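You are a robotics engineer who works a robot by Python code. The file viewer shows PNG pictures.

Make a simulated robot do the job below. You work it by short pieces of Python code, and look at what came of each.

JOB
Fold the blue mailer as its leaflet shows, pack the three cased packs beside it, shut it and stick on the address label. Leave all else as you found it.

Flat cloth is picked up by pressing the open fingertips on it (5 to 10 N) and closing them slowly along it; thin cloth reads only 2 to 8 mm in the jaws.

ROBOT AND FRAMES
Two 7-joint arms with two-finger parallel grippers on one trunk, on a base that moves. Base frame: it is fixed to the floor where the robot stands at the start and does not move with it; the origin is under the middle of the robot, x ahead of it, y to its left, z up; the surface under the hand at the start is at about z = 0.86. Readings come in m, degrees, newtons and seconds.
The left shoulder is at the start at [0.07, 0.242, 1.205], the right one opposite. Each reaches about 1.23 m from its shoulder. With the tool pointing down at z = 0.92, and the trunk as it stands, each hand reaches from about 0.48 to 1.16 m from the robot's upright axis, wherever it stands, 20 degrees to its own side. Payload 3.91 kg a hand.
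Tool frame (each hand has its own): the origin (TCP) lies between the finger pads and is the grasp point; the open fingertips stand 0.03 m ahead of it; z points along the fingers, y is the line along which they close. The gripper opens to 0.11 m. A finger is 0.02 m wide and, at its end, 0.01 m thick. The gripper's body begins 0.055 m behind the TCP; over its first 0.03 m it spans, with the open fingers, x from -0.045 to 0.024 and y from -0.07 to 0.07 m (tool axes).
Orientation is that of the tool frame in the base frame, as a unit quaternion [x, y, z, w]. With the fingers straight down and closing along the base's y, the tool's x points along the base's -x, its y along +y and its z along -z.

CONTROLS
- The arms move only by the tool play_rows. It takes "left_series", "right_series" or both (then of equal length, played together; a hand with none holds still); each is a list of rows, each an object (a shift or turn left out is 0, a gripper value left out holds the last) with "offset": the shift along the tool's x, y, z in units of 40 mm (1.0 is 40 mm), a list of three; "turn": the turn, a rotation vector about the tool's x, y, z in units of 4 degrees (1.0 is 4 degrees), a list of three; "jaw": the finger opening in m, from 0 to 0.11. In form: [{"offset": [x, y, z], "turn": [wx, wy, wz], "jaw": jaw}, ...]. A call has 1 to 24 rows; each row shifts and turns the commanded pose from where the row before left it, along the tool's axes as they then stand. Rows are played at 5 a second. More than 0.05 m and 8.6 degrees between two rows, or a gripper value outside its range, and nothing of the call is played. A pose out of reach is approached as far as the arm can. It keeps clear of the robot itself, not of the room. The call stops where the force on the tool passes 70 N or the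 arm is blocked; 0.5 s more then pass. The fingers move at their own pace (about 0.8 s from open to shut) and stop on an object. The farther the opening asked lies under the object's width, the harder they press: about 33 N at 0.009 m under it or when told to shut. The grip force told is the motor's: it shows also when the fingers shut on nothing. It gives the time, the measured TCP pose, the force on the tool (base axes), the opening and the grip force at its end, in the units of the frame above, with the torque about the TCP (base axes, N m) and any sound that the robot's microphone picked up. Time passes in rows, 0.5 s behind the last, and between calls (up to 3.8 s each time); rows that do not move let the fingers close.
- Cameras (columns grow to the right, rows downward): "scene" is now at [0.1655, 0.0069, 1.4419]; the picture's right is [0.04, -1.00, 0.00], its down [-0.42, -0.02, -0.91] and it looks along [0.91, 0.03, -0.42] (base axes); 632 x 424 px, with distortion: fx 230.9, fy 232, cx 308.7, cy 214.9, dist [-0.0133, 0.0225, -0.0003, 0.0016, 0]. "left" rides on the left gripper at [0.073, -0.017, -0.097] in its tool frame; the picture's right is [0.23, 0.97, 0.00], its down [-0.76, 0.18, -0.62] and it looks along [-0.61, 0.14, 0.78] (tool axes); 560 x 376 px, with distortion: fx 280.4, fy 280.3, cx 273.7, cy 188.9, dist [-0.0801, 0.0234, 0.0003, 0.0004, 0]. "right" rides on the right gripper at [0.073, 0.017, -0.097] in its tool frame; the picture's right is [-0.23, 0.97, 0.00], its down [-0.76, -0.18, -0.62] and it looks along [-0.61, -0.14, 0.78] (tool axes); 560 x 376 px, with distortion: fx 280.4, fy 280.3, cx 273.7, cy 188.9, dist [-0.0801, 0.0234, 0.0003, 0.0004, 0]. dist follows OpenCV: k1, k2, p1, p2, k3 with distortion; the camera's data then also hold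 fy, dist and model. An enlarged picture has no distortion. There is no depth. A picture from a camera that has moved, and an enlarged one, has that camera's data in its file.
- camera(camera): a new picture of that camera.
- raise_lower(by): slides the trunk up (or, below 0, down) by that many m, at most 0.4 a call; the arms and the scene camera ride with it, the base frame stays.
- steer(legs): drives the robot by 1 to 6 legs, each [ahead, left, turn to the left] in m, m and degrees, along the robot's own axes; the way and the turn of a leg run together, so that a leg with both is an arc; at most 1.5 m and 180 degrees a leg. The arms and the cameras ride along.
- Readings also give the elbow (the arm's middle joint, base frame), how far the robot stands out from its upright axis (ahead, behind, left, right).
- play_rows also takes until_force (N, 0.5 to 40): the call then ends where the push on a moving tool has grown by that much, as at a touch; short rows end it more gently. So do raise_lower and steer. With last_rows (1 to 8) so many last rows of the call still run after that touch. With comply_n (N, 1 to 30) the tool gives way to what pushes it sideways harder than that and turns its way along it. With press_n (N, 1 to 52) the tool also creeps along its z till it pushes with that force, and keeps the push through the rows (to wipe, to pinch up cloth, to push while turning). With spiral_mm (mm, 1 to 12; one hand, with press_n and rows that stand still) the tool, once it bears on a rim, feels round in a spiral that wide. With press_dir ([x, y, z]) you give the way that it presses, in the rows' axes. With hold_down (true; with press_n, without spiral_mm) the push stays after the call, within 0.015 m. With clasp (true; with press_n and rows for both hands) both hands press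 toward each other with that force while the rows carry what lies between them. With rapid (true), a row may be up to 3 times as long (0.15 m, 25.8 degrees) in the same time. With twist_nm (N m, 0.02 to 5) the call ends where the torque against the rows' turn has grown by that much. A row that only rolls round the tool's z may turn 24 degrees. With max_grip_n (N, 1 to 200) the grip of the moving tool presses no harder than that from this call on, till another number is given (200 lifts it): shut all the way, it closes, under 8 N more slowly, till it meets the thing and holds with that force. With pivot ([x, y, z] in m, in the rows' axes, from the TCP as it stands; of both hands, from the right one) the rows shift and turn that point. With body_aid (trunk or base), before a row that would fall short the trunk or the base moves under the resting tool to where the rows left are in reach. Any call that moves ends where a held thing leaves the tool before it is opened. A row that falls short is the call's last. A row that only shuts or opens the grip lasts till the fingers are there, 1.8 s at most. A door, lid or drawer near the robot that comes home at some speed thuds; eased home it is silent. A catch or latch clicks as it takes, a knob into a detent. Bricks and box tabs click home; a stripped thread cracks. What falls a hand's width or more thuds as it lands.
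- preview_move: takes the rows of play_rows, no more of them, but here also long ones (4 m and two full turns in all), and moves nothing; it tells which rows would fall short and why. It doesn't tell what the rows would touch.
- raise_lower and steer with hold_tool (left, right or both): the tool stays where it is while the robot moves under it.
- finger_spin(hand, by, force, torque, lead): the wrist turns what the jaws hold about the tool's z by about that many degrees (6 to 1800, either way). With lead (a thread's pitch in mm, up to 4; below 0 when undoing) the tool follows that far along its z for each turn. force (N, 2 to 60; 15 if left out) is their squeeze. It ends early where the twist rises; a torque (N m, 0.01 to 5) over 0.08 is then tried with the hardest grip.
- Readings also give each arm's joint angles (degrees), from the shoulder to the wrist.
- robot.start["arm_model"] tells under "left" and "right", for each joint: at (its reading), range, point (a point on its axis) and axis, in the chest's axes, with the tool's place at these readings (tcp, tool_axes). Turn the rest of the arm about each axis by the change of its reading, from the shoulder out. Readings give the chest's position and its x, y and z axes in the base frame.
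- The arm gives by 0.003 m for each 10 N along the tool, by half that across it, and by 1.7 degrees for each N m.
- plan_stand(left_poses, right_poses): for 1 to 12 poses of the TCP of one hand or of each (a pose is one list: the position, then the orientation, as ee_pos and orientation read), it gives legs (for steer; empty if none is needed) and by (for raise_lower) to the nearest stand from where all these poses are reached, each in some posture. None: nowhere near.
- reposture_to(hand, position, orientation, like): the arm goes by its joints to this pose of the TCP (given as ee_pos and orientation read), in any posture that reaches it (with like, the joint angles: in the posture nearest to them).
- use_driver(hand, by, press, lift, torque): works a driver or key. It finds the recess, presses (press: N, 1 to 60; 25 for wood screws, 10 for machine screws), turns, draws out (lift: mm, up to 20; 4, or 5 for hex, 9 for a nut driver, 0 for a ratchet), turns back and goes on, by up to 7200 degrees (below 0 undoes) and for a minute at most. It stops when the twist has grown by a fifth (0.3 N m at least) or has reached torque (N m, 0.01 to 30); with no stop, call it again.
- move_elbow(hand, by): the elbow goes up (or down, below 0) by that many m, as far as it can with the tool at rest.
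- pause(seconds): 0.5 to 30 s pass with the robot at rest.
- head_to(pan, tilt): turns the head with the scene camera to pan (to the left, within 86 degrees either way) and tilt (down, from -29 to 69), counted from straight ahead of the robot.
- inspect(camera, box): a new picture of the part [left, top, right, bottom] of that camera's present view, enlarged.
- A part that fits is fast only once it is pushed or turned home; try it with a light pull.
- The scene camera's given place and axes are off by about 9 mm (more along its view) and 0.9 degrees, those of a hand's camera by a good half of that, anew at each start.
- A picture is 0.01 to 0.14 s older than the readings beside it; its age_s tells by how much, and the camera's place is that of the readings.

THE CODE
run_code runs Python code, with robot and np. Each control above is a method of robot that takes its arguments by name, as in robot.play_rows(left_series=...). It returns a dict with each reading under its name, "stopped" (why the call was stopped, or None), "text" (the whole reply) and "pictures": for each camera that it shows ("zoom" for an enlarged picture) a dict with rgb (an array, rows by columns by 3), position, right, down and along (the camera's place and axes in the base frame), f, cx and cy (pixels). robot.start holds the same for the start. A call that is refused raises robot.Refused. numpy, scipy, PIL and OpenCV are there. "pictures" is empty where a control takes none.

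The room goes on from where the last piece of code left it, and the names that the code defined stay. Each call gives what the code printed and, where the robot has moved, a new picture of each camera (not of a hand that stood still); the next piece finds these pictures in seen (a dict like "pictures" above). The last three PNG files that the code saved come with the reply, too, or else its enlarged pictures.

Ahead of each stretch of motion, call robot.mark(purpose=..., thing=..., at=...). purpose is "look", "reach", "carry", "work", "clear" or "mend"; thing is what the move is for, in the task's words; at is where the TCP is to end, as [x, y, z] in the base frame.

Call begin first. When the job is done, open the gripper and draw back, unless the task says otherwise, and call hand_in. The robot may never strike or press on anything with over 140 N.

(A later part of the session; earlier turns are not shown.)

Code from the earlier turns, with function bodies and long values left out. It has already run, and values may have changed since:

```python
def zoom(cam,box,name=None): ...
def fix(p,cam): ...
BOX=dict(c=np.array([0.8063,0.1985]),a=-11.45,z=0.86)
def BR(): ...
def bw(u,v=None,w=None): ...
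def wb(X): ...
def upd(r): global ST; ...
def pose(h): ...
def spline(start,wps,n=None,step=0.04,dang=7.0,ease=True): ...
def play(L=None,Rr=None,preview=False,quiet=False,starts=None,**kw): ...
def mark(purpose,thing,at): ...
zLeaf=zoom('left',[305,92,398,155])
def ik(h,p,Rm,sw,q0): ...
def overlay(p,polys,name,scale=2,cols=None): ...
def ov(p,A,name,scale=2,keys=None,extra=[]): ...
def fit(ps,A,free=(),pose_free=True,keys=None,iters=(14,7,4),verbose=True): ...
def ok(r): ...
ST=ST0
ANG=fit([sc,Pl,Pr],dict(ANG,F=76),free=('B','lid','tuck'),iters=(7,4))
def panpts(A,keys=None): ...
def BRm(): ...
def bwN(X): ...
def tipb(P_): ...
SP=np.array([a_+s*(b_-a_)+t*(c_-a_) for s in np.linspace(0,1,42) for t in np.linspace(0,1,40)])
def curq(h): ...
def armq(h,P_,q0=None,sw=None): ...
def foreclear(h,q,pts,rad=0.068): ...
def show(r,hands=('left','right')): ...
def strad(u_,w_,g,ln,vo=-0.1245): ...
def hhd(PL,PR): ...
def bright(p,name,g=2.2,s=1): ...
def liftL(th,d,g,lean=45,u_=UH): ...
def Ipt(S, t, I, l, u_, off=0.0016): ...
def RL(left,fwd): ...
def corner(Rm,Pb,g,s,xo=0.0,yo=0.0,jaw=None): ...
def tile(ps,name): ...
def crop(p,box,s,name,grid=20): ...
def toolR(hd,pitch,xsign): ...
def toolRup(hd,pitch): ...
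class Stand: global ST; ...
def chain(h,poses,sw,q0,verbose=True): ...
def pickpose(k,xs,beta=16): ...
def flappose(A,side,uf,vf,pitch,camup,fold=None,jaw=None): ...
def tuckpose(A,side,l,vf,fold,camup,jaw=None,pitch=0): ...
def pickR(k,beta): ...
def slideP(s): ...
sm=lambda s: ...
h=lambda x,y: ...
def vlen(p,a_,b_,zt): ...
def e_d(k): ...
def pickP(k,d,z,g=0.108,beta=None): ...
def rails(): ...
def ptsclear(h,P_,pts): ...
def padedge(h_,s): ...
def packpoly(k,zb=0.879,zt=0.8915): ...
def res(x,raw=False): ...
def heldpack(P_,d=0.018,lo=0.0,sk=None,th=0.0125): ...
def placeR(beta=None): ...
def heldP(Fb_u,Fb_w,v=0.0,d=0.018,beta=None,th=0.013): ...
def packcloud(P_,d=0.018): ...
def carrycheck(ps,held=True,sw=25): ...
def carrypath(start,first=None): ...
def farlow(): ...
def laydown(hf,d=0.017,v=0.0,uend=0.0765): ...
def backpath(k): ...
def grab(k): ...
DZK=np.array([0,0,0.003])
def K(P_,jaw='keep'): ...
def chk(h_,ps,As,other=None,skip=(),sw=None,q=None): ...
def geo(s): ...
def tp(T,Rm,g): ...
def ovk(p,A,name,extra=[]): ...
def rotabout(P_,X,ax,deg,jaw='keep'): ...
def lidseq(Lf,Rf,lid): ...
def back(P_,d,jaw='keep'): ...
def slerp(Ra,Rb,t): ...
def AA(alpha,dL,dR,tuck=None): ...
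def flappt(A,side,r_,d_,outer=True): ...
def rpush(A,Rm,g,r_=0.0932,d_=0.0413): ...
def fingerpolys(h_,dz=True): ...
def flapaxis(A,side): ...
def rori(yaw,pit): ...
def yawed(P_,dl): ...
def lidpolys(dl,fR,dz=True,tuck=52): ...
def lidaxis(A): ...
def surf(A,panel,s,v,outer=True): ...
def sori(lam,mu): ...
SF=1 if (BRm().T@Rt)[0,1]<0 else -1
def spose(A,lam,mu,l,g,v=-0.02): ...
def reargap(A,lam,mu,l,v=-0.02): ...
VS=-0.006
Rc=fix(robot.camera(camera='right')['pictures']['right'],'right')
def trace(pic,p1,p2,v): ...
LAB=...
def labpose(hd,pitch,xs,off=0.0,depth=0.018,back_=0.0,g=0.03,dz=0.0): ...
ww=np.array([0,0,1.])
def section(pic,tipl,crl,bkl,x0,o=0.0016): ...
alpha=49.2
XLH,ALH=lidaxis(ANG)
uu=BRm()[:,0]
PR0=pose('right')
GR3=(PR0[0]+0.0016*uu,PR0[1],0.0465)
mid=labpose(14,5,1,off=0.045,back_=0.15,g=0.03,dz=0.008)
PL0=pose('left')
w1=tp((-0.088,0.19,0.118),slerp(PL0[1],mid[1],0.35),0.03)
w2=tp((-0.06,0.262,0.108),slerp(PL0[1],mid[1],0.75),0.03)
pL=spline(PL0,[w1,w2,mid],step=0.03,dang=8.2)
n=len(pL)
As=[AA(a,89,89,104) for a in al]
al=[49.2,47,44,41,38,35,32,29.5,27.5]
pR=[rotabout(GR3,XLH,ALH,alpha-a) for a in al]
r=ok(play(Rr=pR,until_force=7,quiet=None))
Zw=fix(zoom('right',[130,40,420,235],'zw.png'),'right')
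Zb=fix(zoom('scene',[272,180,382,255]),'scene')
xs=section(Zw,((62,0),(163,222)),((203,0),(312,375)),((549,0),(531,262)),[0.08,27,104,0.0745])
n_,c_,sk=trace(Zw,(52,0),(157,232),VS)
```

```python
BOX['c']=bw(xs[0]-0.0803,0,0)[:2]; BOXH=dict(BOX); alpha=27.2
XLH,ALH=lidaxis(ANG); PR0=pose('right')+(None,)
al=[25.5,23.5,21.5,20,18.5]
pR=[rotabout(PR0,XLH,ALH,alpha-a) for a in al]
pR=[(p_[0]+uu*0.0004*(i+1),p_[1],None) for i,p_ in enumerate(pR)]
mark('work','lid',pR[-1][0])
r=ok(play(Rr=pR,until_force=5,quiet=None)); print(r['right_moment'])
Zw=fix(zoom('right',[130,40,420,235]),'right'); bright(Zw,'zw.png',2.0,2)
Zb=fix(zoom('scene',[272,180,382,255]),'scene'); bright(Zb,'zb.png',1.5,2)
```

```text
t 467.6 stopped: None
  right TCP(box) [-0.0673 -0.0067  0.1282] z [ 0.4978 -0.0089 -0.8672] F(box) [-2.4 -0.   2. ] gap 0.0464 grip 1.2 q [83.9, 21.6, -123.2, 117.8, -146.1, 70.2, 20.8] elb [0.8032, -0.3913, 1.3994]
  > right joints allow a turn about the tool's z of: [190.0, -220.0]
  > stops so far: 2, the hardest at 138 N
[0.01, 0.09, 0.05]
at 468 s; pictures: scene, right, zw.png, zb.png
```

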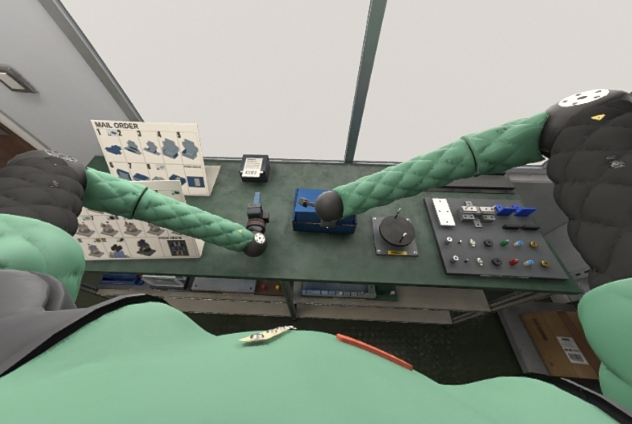

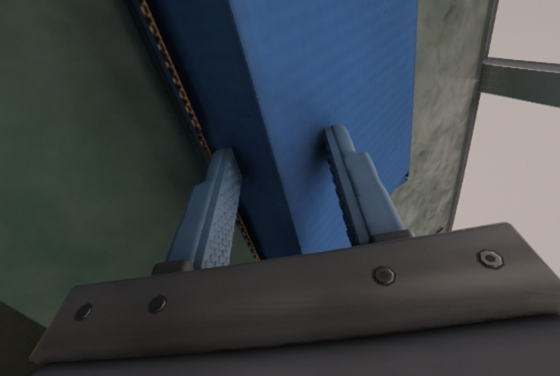

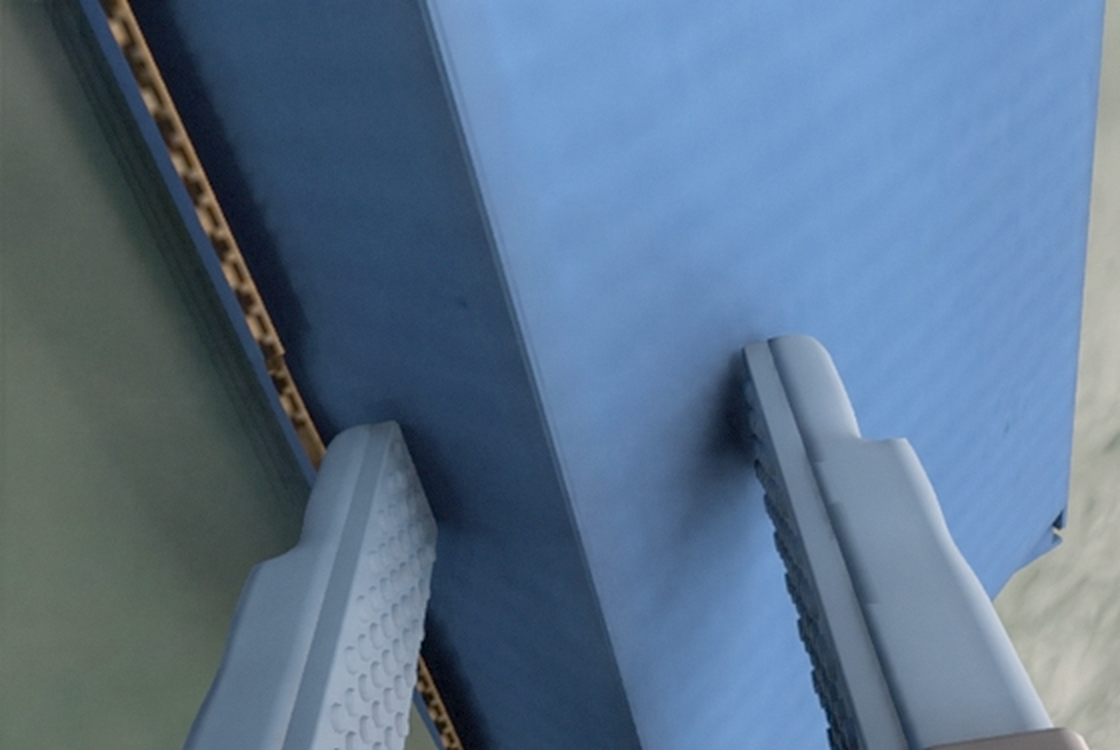

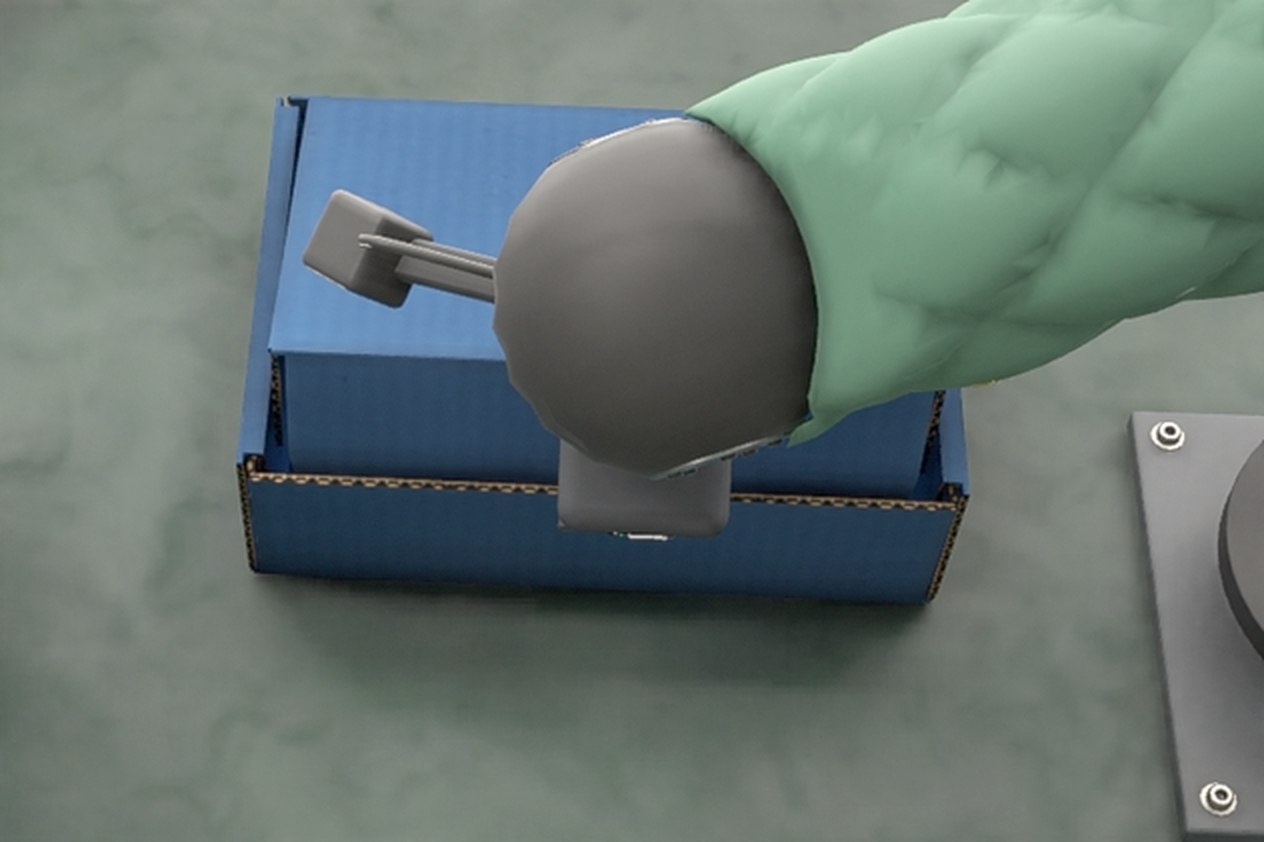

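```python
xs2=section(Zw,((72,0),(166,215)),((212,0),(320,375)),((553,0),(535,262)),[0.08,18,100,0.0745])
BOX['c']=bw(xs2[0]-0.0803,0,0)[:2]; BOXH=dict(BOX); alpha=float(xs2[1])
XLH,ALH=lidaxis(ANG); Xr=padedge('right',-SF); PR0=pose('right'); print(wb(Xr-DZK))
lam0=np.degrees(np.arcsin((BRm().T@PR0[1])[0,2]))
lams=[lam0-4,lam0-10,lam0-15,13,11,10,10,10,10,10]
gs=[0.0465,0.051,0.057,0.063,0.069,0.075,0.075,0.075,0.075,0.075]
al=[alpha-0.3,alpha-1,alpha-2,alpha-4,alpha-7,8,5,2.5,0.5,-0.8]
pR=[]
for l_,g,a in zip(lams,gs,al):
    X=rotabout((Xr,np.eye(3)),XLH,ALH,alpha-a)[0]; Rm=sori(l_,0)
    pR.append((X-Rm@np.array([0,-SF*g/2,0.03]),Rm,g))
q=chk('right',pR,[AA(a,89,89,92) for a in al])
```

```text
[-0.0, -0.1, -0.6]
H [0.083  0.0741] alpha 18.6 tuck 98.4 res [ 1.3  1.2  0.2  2.2 -2.  -0.2] l 0.0368 rear gap -0.0037 rear s 0.0332 tip radius 0.1598
[-0.0349 -0.007   0.1107]
0 [-0.056 -0.007  0.1  ] {'f-/F': 9.5, 'f+/lid': -2.6, 'f-/tuck': -0.0} {} low 85 fore 129 m 24 [116, -140, 67, 17]  
1 [-0.059 -0.007  0.1  ] {'f+/lid': -2.3, 'f-/tuck': 6.6} {} low 88 fore 132 m 26 [115, -132, 65, 12]  
2 [-0.064 -0.007  0.099] {'f+/lid': -2.6} {} low 89 fore 135 m 26 [113, -125, 64, 8]  
3 [-0.068 -0.007  0.096] {'f+/lid': -2.9} {} low 86 fore 137 m 26 [113, -123, 63, 7]  
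4 [-0.072 -0.007  0.09 ] {'f+/lid': -3.2} {} low 81 fore 140 m 26 [112, -121, 63, 5]  
5 [-0.076 -0.007  0.082] {'f+/lid': -3.5} {} low 74 fore 142 m 26 [112, -120, 62, 5]  
6 [-0.077 -0.007  0.076] {'f+/lid': -3.7} {} low 67 fore 144 m 26 [111, -121, 62, 5]  
7 [-0.077 -0.007  0.071] {'f+/lid': -3.8} {} low 62 fore 145 m 26 [111, -121, 62, 5]  
8 [-0.077 -0.007  0.067] {'f+/lid': -3.9} {} low 58 fore 146 m 26 [111, -122, 62, 5]  
9 [-0.077 -0.007  0.064] {'f+/lid': -4.0} {} low 55 fore 147 m 25 [111, -122, 62, 5]
at 468 s; pictures: none, as the robot has not moved
```

```python
al=[alpha-0.3,alpha-1,alpha-2,alpha-4,alpha-7,8,5,2.5,0.8]
pR=[]
for l_,g,a in zip(lams,gs,al):
    X=rotabout((Xr,np.eye(3)),XLH,ALH,alpha-a)[0]; Rm=sori(l_,0)
    pR.append((X-Rm@np.array([0,-SF*g/2,0.03]),Rm,g))
mark('work','lid',pR[-1][0])
r=ok(play(Rr=pR,until_force=8,quiet=None)); print(r['right_moment'], wb(padedge('right',-SF)-DZK))
Zb=fix(zoom('scene',[272,180,382,255]),'scene'); bright(Zb,'zb.png',1.5,2)
Rc=fix(robot.camera(camera='right')['pictures']['right'],'right'); bright(Rc,'r0.png',1.5,2)
```

```text
t 468.2 stopped: stopped in row 1 (right hand): the held thing left the tool; the commanded pose is now the measured one
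  right TCP(box) [-0.0695 -0.0069  0.1283] z [ 0.5015 -0.0078 -0.8651] F(box) [ 0.5 -0.3  1.5] gap 0.0461 grip 0.1 q [83.8, 21.6, -123.1, 117.8, -146.2, 70.3, 20.7] elb [0.8012, -0.3905, 1.3987]
  > right joints allow a turn about the tool's z of: [190.0, -220.0]
  > stops so far: 2, the hardest at 138 N
  > stopped in row 1 (right hand): the held thing left the tool; the commanded pose is now the measured one
  EXTRA {'stopped in row 1 (right hand)': 'the held thing left the tool; the commanded pose is now the measured one'}
Traceback (most recent call last):
  File "code285", line 8, in <module>
    r=ok(play(Rr=pR,until_force=8,quiet=None)); print(r['right_moment'], wb(padedge('right',-SF)-DZK))
  File "code49", line 2, in ok
    if r.get('stopped') and 'as much as was asked' not in r['stopped']: raise RuntimeError(r['stopped'])
                                                                        ^^^^^^^^^^^^^^^^^^^^^^^^^^^^^^^^
RuntimeError: stopped in row 1 (right hand): the held thing left the tool; the commanded pose is now the measured one
at 468 s; pictures: scene
```

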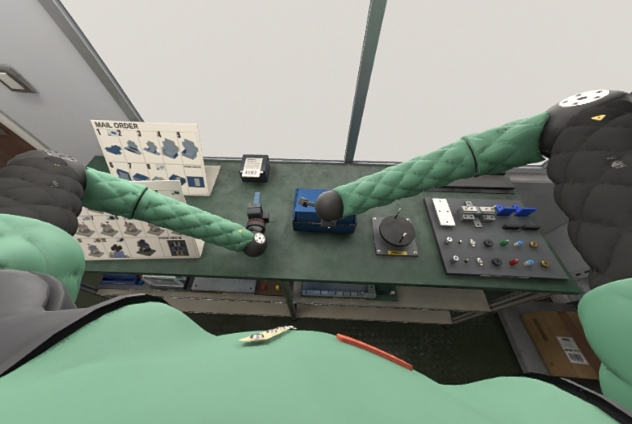

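```python
Zb=fix(zoom('scene',[272,180,382,255]),'scene'); bright(Zb,'zb.png',1.5,2)
Zw=fix(zoom('right',[130,40,420,235]),'right'); bright(Zw,'zw.png',2.0,2)
```

```text
at 468 s; pictures: zb.png, zw.png
```

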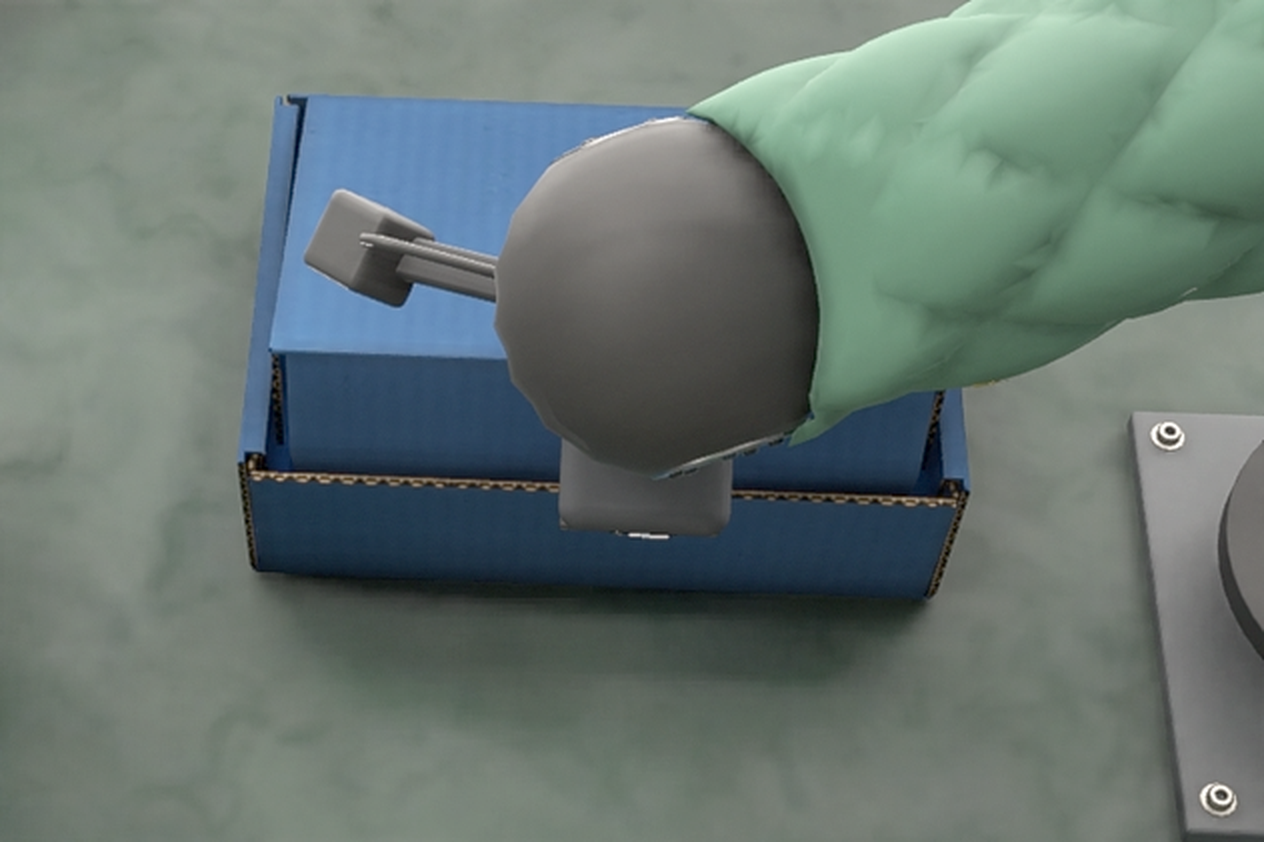

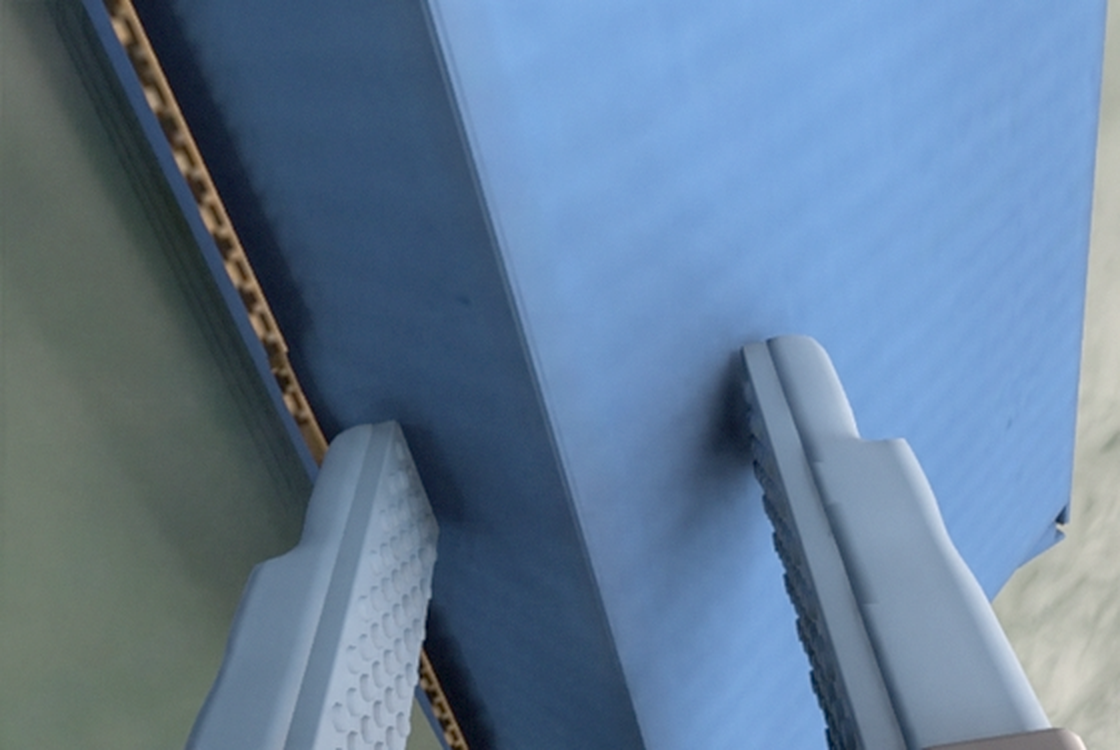

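```python
mark('work','lid',pR[-1][0])
r=ok(play(Rr=pR,until_force=8,quiet=None)); print(r['right_moment'], wb(padedge('right',-SF)-DZK))
Zb=fix(zoom('scene',[272,180,382,255]),'scene'); bright(Zb,'zb.png',1.5,2)
Rc=fix(robot.camera(camera='right')['pictures']['right'],'right'); bright(Rc,'r0.png',1.5,2)
```

```text
t 470.7 stopped: None
  right TCP(box) [-0.0821 -0.0068  0.0988] z [ 0.179  -0.0038 -0.9838] F(box) [-1.2 -1.7  2.8] gap 0.0745 grip 0.1 q [83.9, 21.2, -122.0, 112.3, -122.5, 62.1, 7.1] elb [0.8013, -0.3854, 1.4047]
  > right joints allow a turn about the tool's z of: [220.0, -190.0]
  > stops so far: 2, the hardest at 138 N
[-0.01, -0.13, -0.06] [-0.0401 -0.007   0.073 ]
at 471 s; pictures: scene, right, zb.png, r0.png
```

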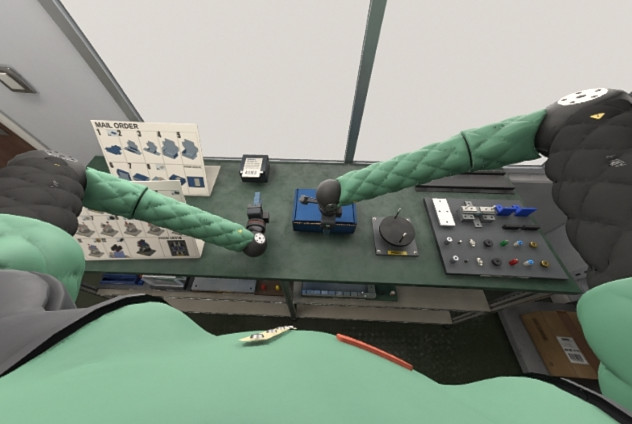

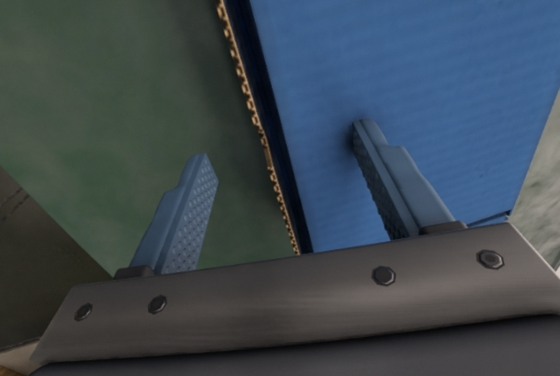

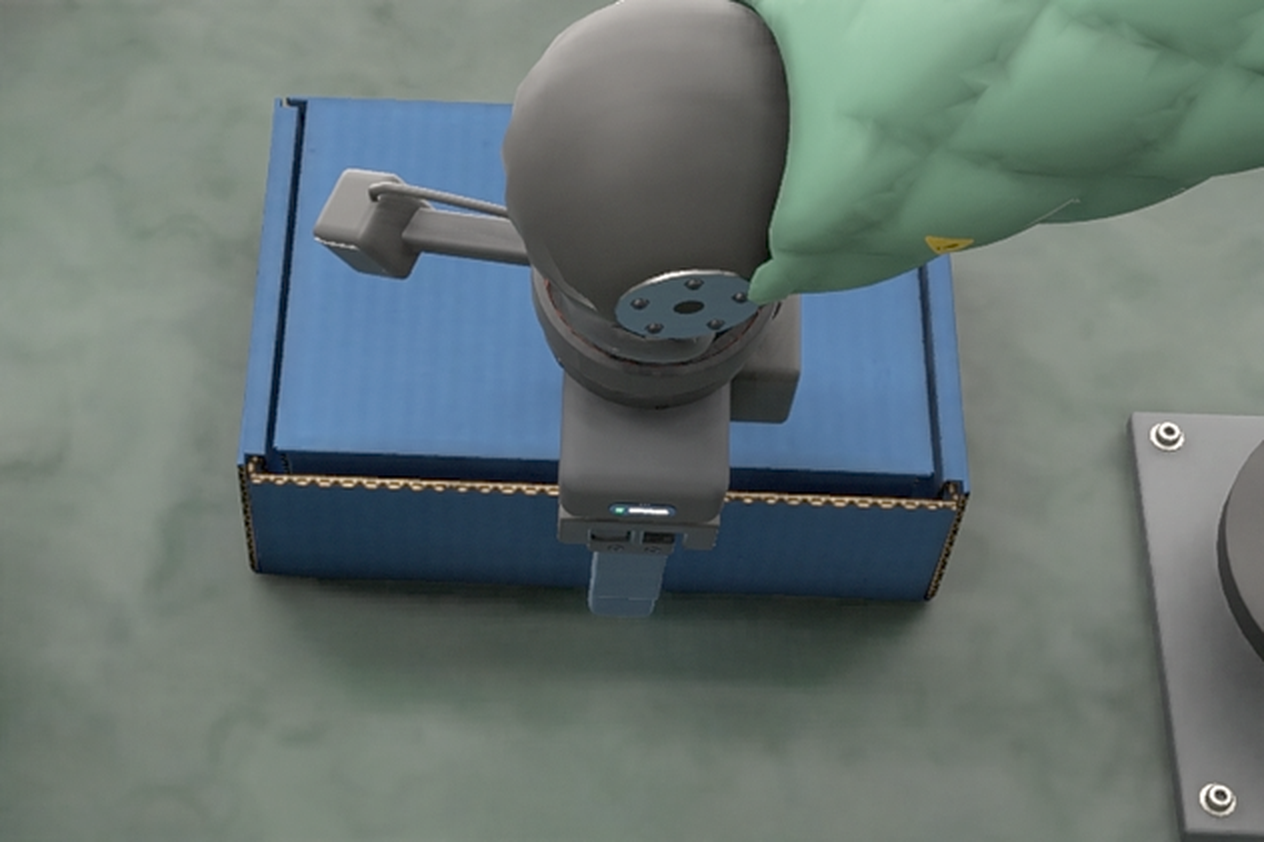

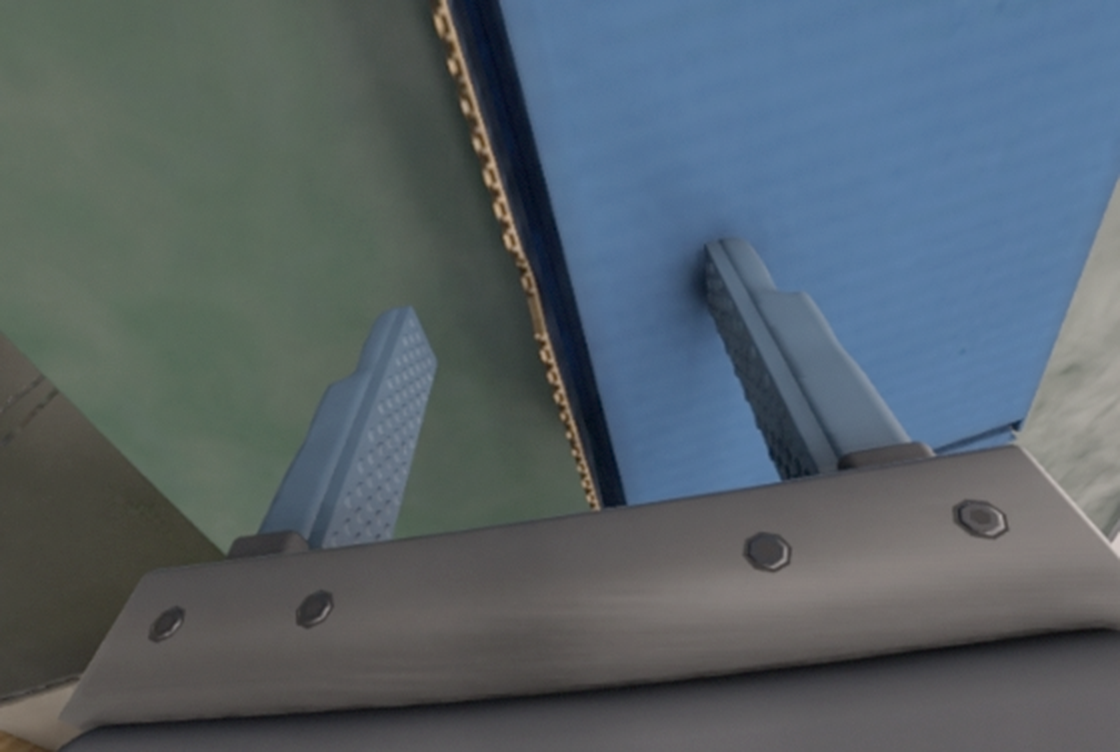

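```python
PR0=pose('right')
up=tp((-0.07,-0.03,0.16),sori(4,6),0.03)
pR=[(PR0[0]+ww*0.006,PR0[1],None)]+spline((PR0[0]+ww*0.006,PR0[1]),[(PR0[0]+ww*0.045,PR0[1],0.075),up],step=0.025)
mark('clear','lid',up[0])
r=ok(play(Rr=pR,quiet=None))
Zb=fix(zoom('scene',[272,180,382,255]),'scene'); bright(Zb,'zb.png',1.5,2)
Rc=fix(robot.camera(camera='right')['pictures']['right'],'right'); bright(Rc,'r0.png',1.5,2)
```

```text
t 473.2 stopped: None
  right TCP(box) [-0.0717 -0.0362  0.1934] z [ 0.0661  0.1119 -0.9915] F(box) [-0.3 -0.3 -0.1] gap 0.0305 grip 0.0 q [90.1, 28.7, -117.7, 116.3, -107.1, 58.6, -4.3] elb [0.7828, -0.4526, 1.4598]
  > right joints allow a turn about the tool's z of: [190.0, -170.0]
  > stops so far: 2, the hardest at 138 N
at 473 s; pictures: scene, right, zb.png, r0.png
```

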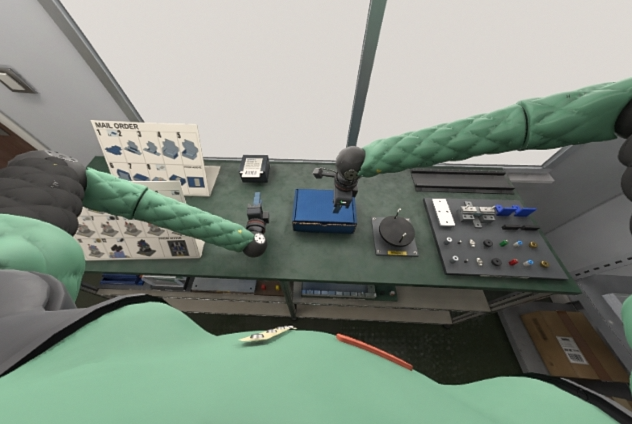

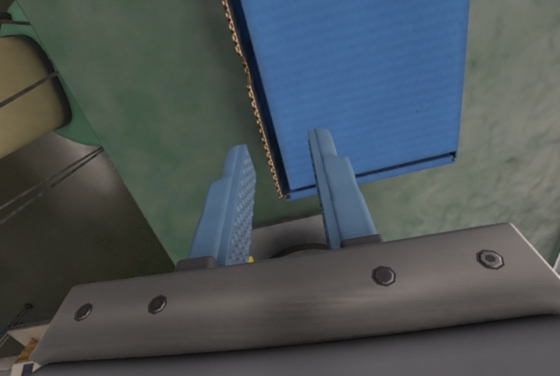

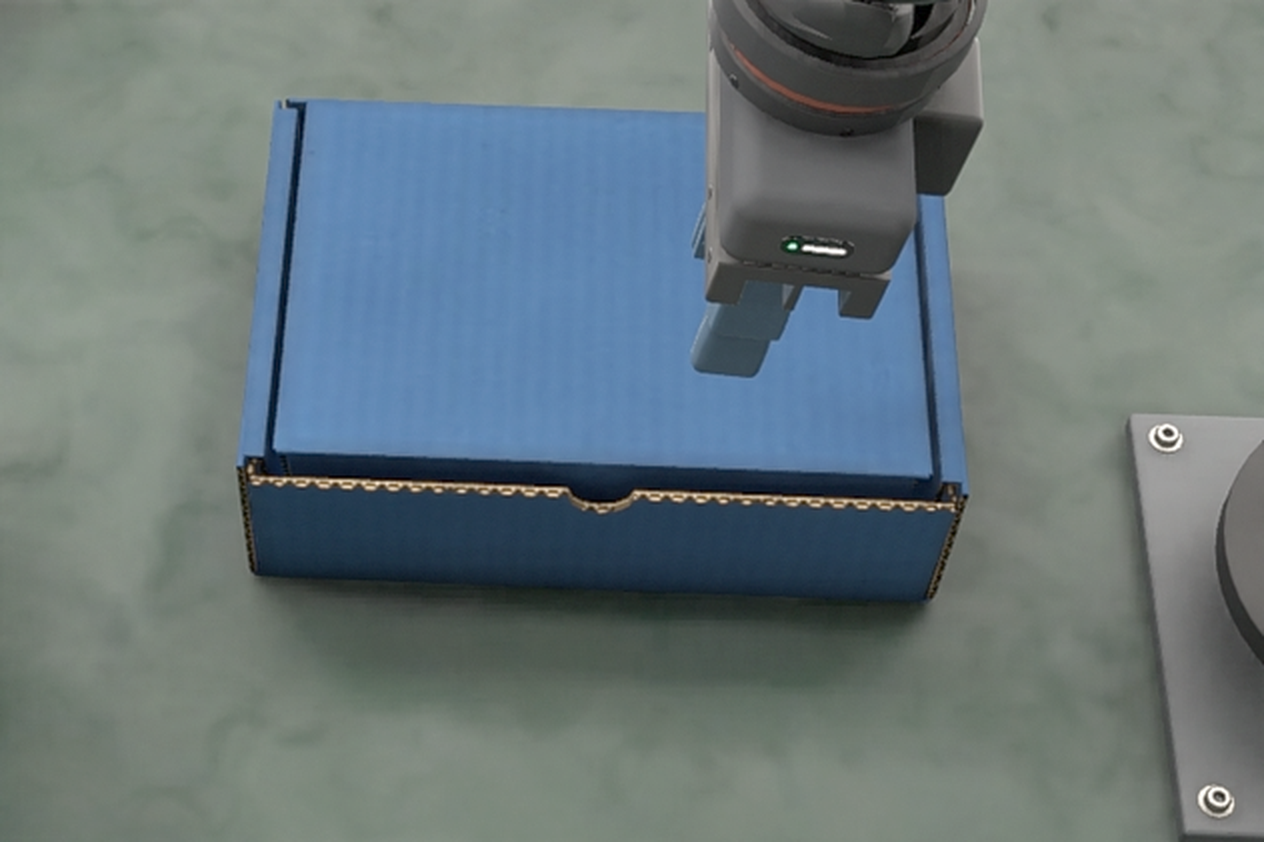

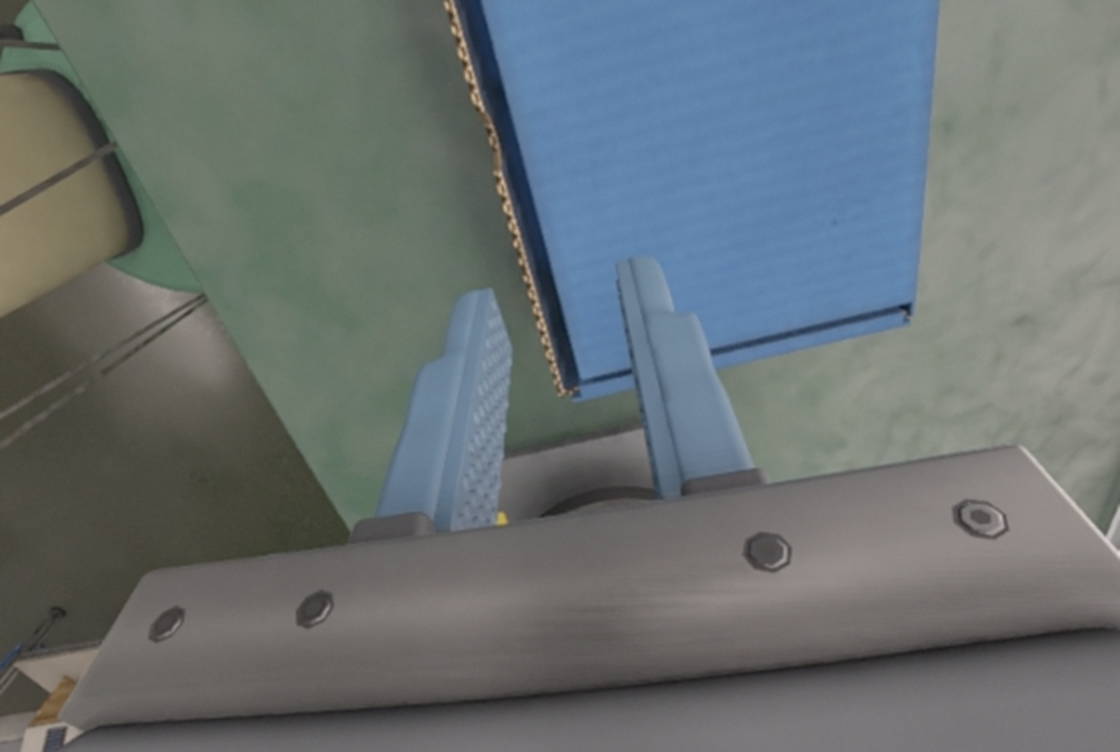

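```python
Z8=zoom('scene',[100,160,210,200]); bright(Z8,'z8.png',1.2,2)
Z9=zoom('scene',[160,166,210,200]); bright(Z9,'z9.png',1.2,2)
bright(zLeaf,'zleaf.png',1.1,2)
ANG.update(AA(0,89,89,88))
A=fit([Zb],ANG,free=('F',),keys=['lid','F','SR','SL']); BOXS=dict(BOX); print(BOXH)
```

```text
fit n [130] med mm 1.37 {'c': array([0.9022, 0.0708]), 'a': np.float64(6.494751617392207), 'z': 0.86} {'F': 86.7}
{'c': array([0.902 , 0.0682]), 'a': 6.9, 'z': 0.86}
at 473 s; pictures: z8.png, z9.png, zleaf.png
```

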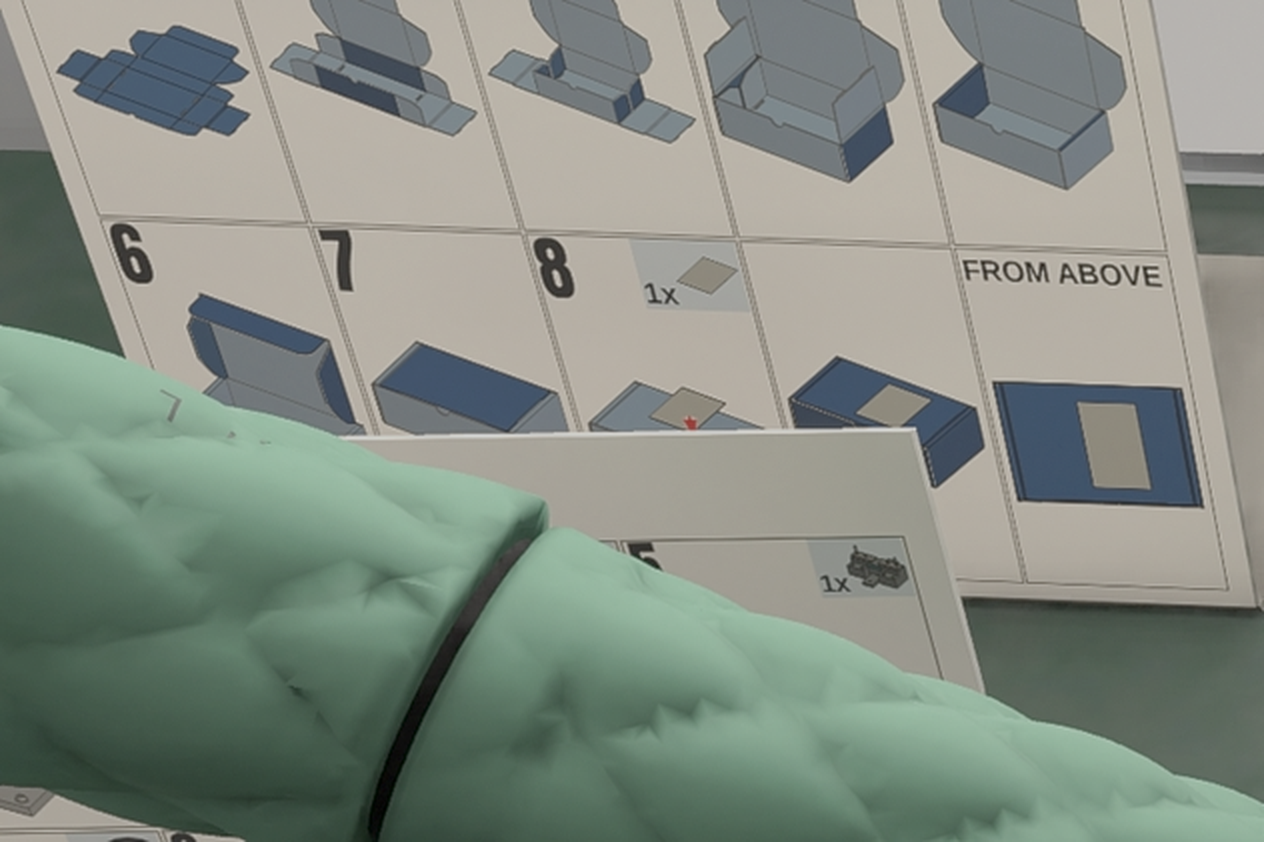

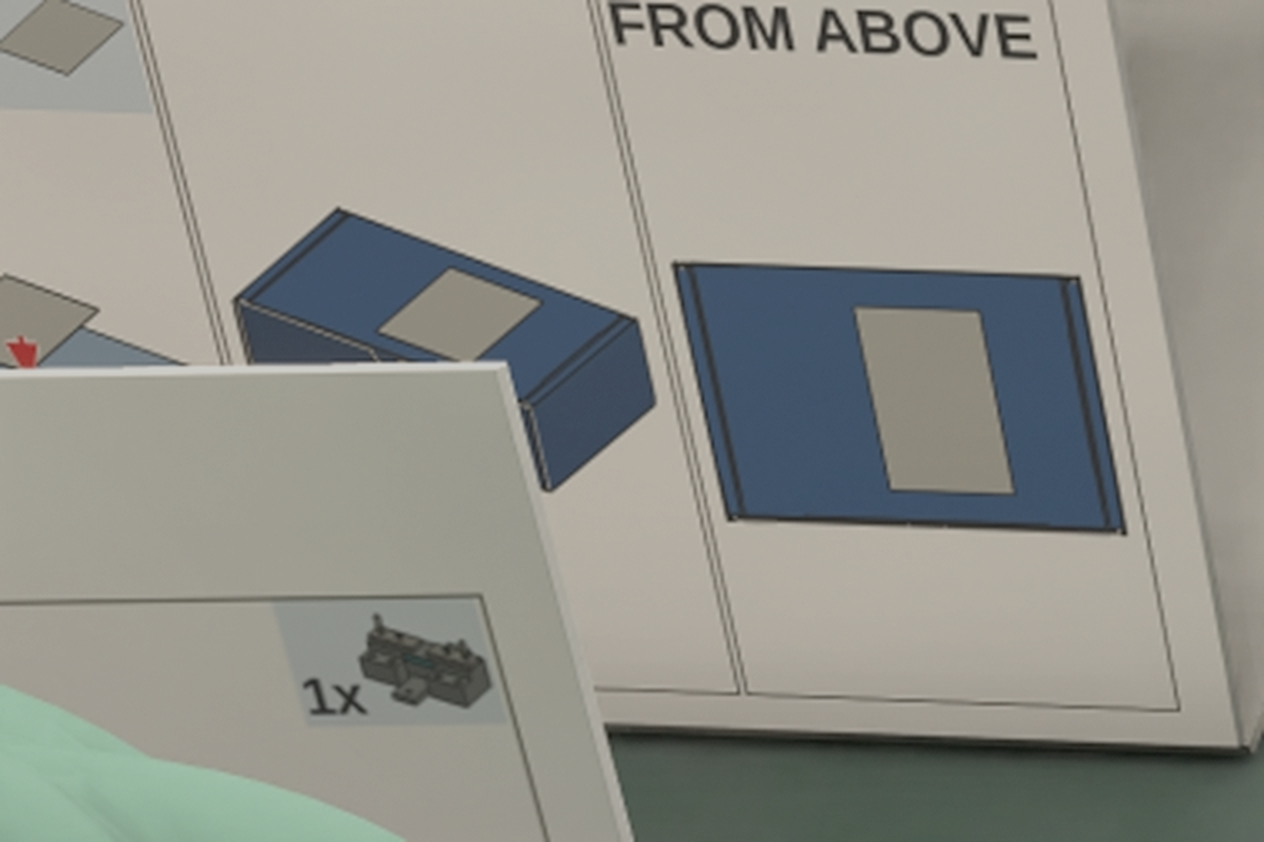

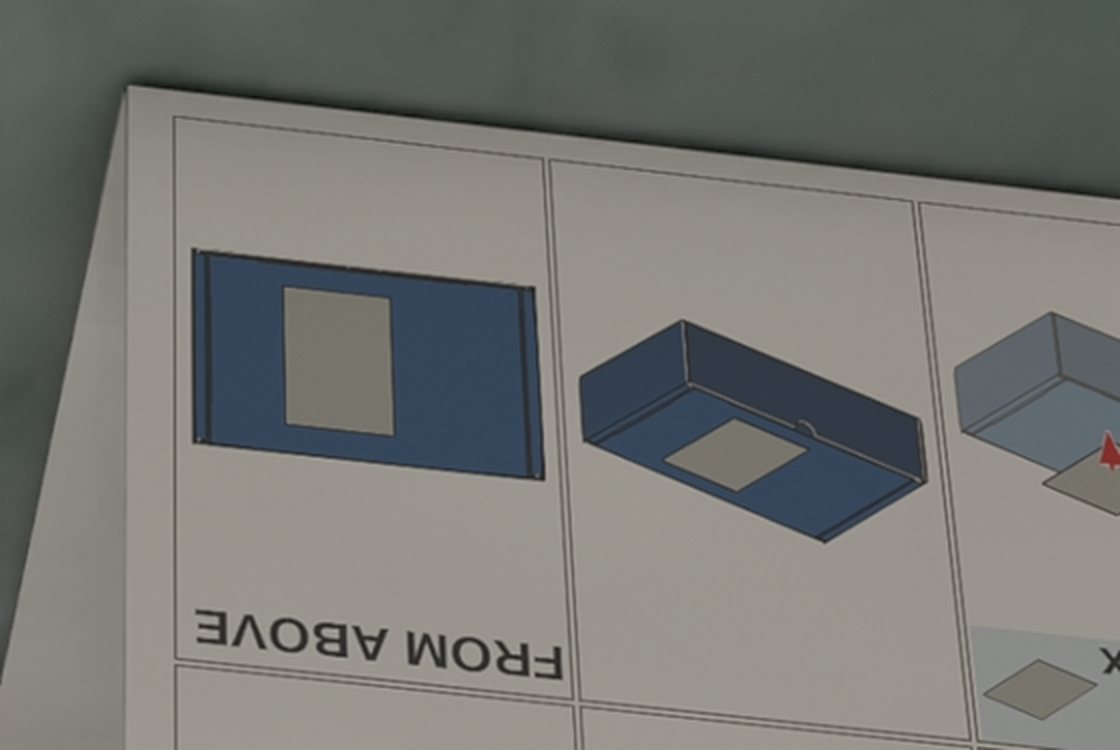

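```python
import cv2
Hm=cv2.getPerspectiveTransform(np.float32([(674,262),(1080,277),(1126,533),(729,520)]),np.float32([(0.0813,0.1224),(0.0813,-0.1224),(-0.0813,-0.1224),(-0.0813,0.1224)]))
Lc_=cv2.perspectiveTransform(np.float32([[(854,307),(979,311),(1014,494),(890,489)]]),Hm)[0]; print(Lc_.round(4),Lc_.mean(0).round(4))
Hm=cv2.getPerspectiveTransform(np.float32([(545,481),(193,442),(192,249),(535,287)]),np.float32([(0.0813,0.1224),(0.0813,-0.1224),(-0.0813,-0.1224),(-0.0813,0.1224)]))
Lc2=cv2.perspectiveTransform(np.float32([[(394,436),(286,424),(283,287),(390,298)]]),Hm)[0]; print(Lc2.round(4),Lc2.mean(0).round(4))
BOX.update(BOXH); BOXPTS=bwN(np.vstack(list(panpts(ANG,None).values())))
bx,by,byaw=ST['robot x, y, heading']; print(bx,by,byaw,tipb(pose('right')),pose('left')[0])
Zs=robot.camera(camera='scene')['pictures']['scene']
with Stand(bx,by-0.18,byaw,ST['chest position'][2]):
    for nm,P_ in (('now',pose('left')+(0.03,)),('label',labpose(19,4,1,off=0.006))):
        print(nm,ptsclear('left',P_,BOXPTS),[ (lambda q:(foreclear('left',q,SP),np.round(q[3:]).astype(int).tolist()))(ik('left',P_[0],P_[1],sw,curq('left'))[0]) for sw in (-20,0,20,45)])
    Rm=toolR(6.9+10,15,1); P_=(bw(-0.038,-0.026,0.09)-0.03*Rm[:,2],Rm,0.0)
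    print('box',[np.round(ik('left',P_[0],P_[1],sw,curq('left'))[0]).astype(int).tolist() for sw in (-20,0,20,45)])
```

```text
[[ 0.0573  0.0189]
 [ 0.0577 -0.0569]
 [-0.0583 -0.0572]
 [-0.0578  0.019 ]] [-0.0003 -0.019 ]
[[ 0.058   0.018 ]
 [ 0.058  -0.0574]
 [-0.0572 -0.0578]
 [-0.058   0.0183]] [ 0.0002 -0.0197]
0.2234 0.0235 0.3 [-0.07  -0.033  0.164] [0.8563 0.3247 0.9579]
now {} [(156, [110, -59, -42, 14]), (144, [110, -56, -56, 26]), (135, [110, -50, -70, 37]), (133, [110, -40, -85, 52])]
label {} [(73, [90, -57, -40, 20]), (59, [90, -51, -52, 32]), (54, [90, -44, -63, 43]), (65, [90, -33, -74, 59])]
box [[29, 44, -80, 117, -38, -88, 10], [52, 43, -107, 117, -28, -97, 25], [70, 35, -131, 117, -15, -104, 41], [82, 23, -147, 117, -2, -106, 58]]
at 473 s; pictures: none, as the robot has not moved
```

```python
mark('reach','address label',pose('left')[0])
r=upd(robot.steer(legs=[[0,-0.18,0]],hold_tool='left')); show(r); print(r['robot x, y, heading'],r['chest position'])
Zd6=fix(zoom('scene',[190,140,260,200]),'scene'); 
overlay(Zd6,[np.array([LAB[k] for k in ('FL','FR','BR','BL','FL')])],'d6.png')
Zb=fix(zoom('scene',[230,180,340,255]),'scene')
A=fit([Zb],ANG,free=('F',),keys=['lid','F','SR','SL']); BOXS=dict(BOX); ov(Zb,A,'zb.png')
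Lc=fix(robot.camera(camera='left')['pictures']['left'],'left'); overlay(Lc,[np.array([LAB[k] for k in ('FL','FR','BR','BL','FL')])+DZK],'l0.png')
```

```text
t 477.5 stopped: None
  left TCP(box) [-0.0143  0.2597  0.0976] z [ 0.9887  0.1226 -0.0859] F(box) [ 0.   0.  -0.3] gap 0.0302 grip 0.1 q [65.1, 66.4, -124.6, 111.1, -45.1, -79.8, 45.7] elb [0.5046, 0.5654, 1.3536]
  right TCP(box) [-0.0927 -0.2155  0.1932] z [ 0.0676  0.1103 -0.9916] F(box) [-0.6  0.2  0.2] gap 0.0305 grip 0.2 q [90.2, 28.8, -117.6, 116.4, -106.9, 58.6, -4.5] elb [0.7833, -0.6331, 1.4595]
  > stops so far: 2, the hardest at 138 N
[0.2224, -0.1611, 0.1] [0.2347, -0.1555, 1.4754]
fit n [144] med mm 0.64 {'c': array([0.902 , 0.0694]), 'a': np.float64(6.697704624437477), 'z': 0.86} {'F': 84.2}
at 477 s; pictures: scene, right, d6.png, zb.png, l0.png
```

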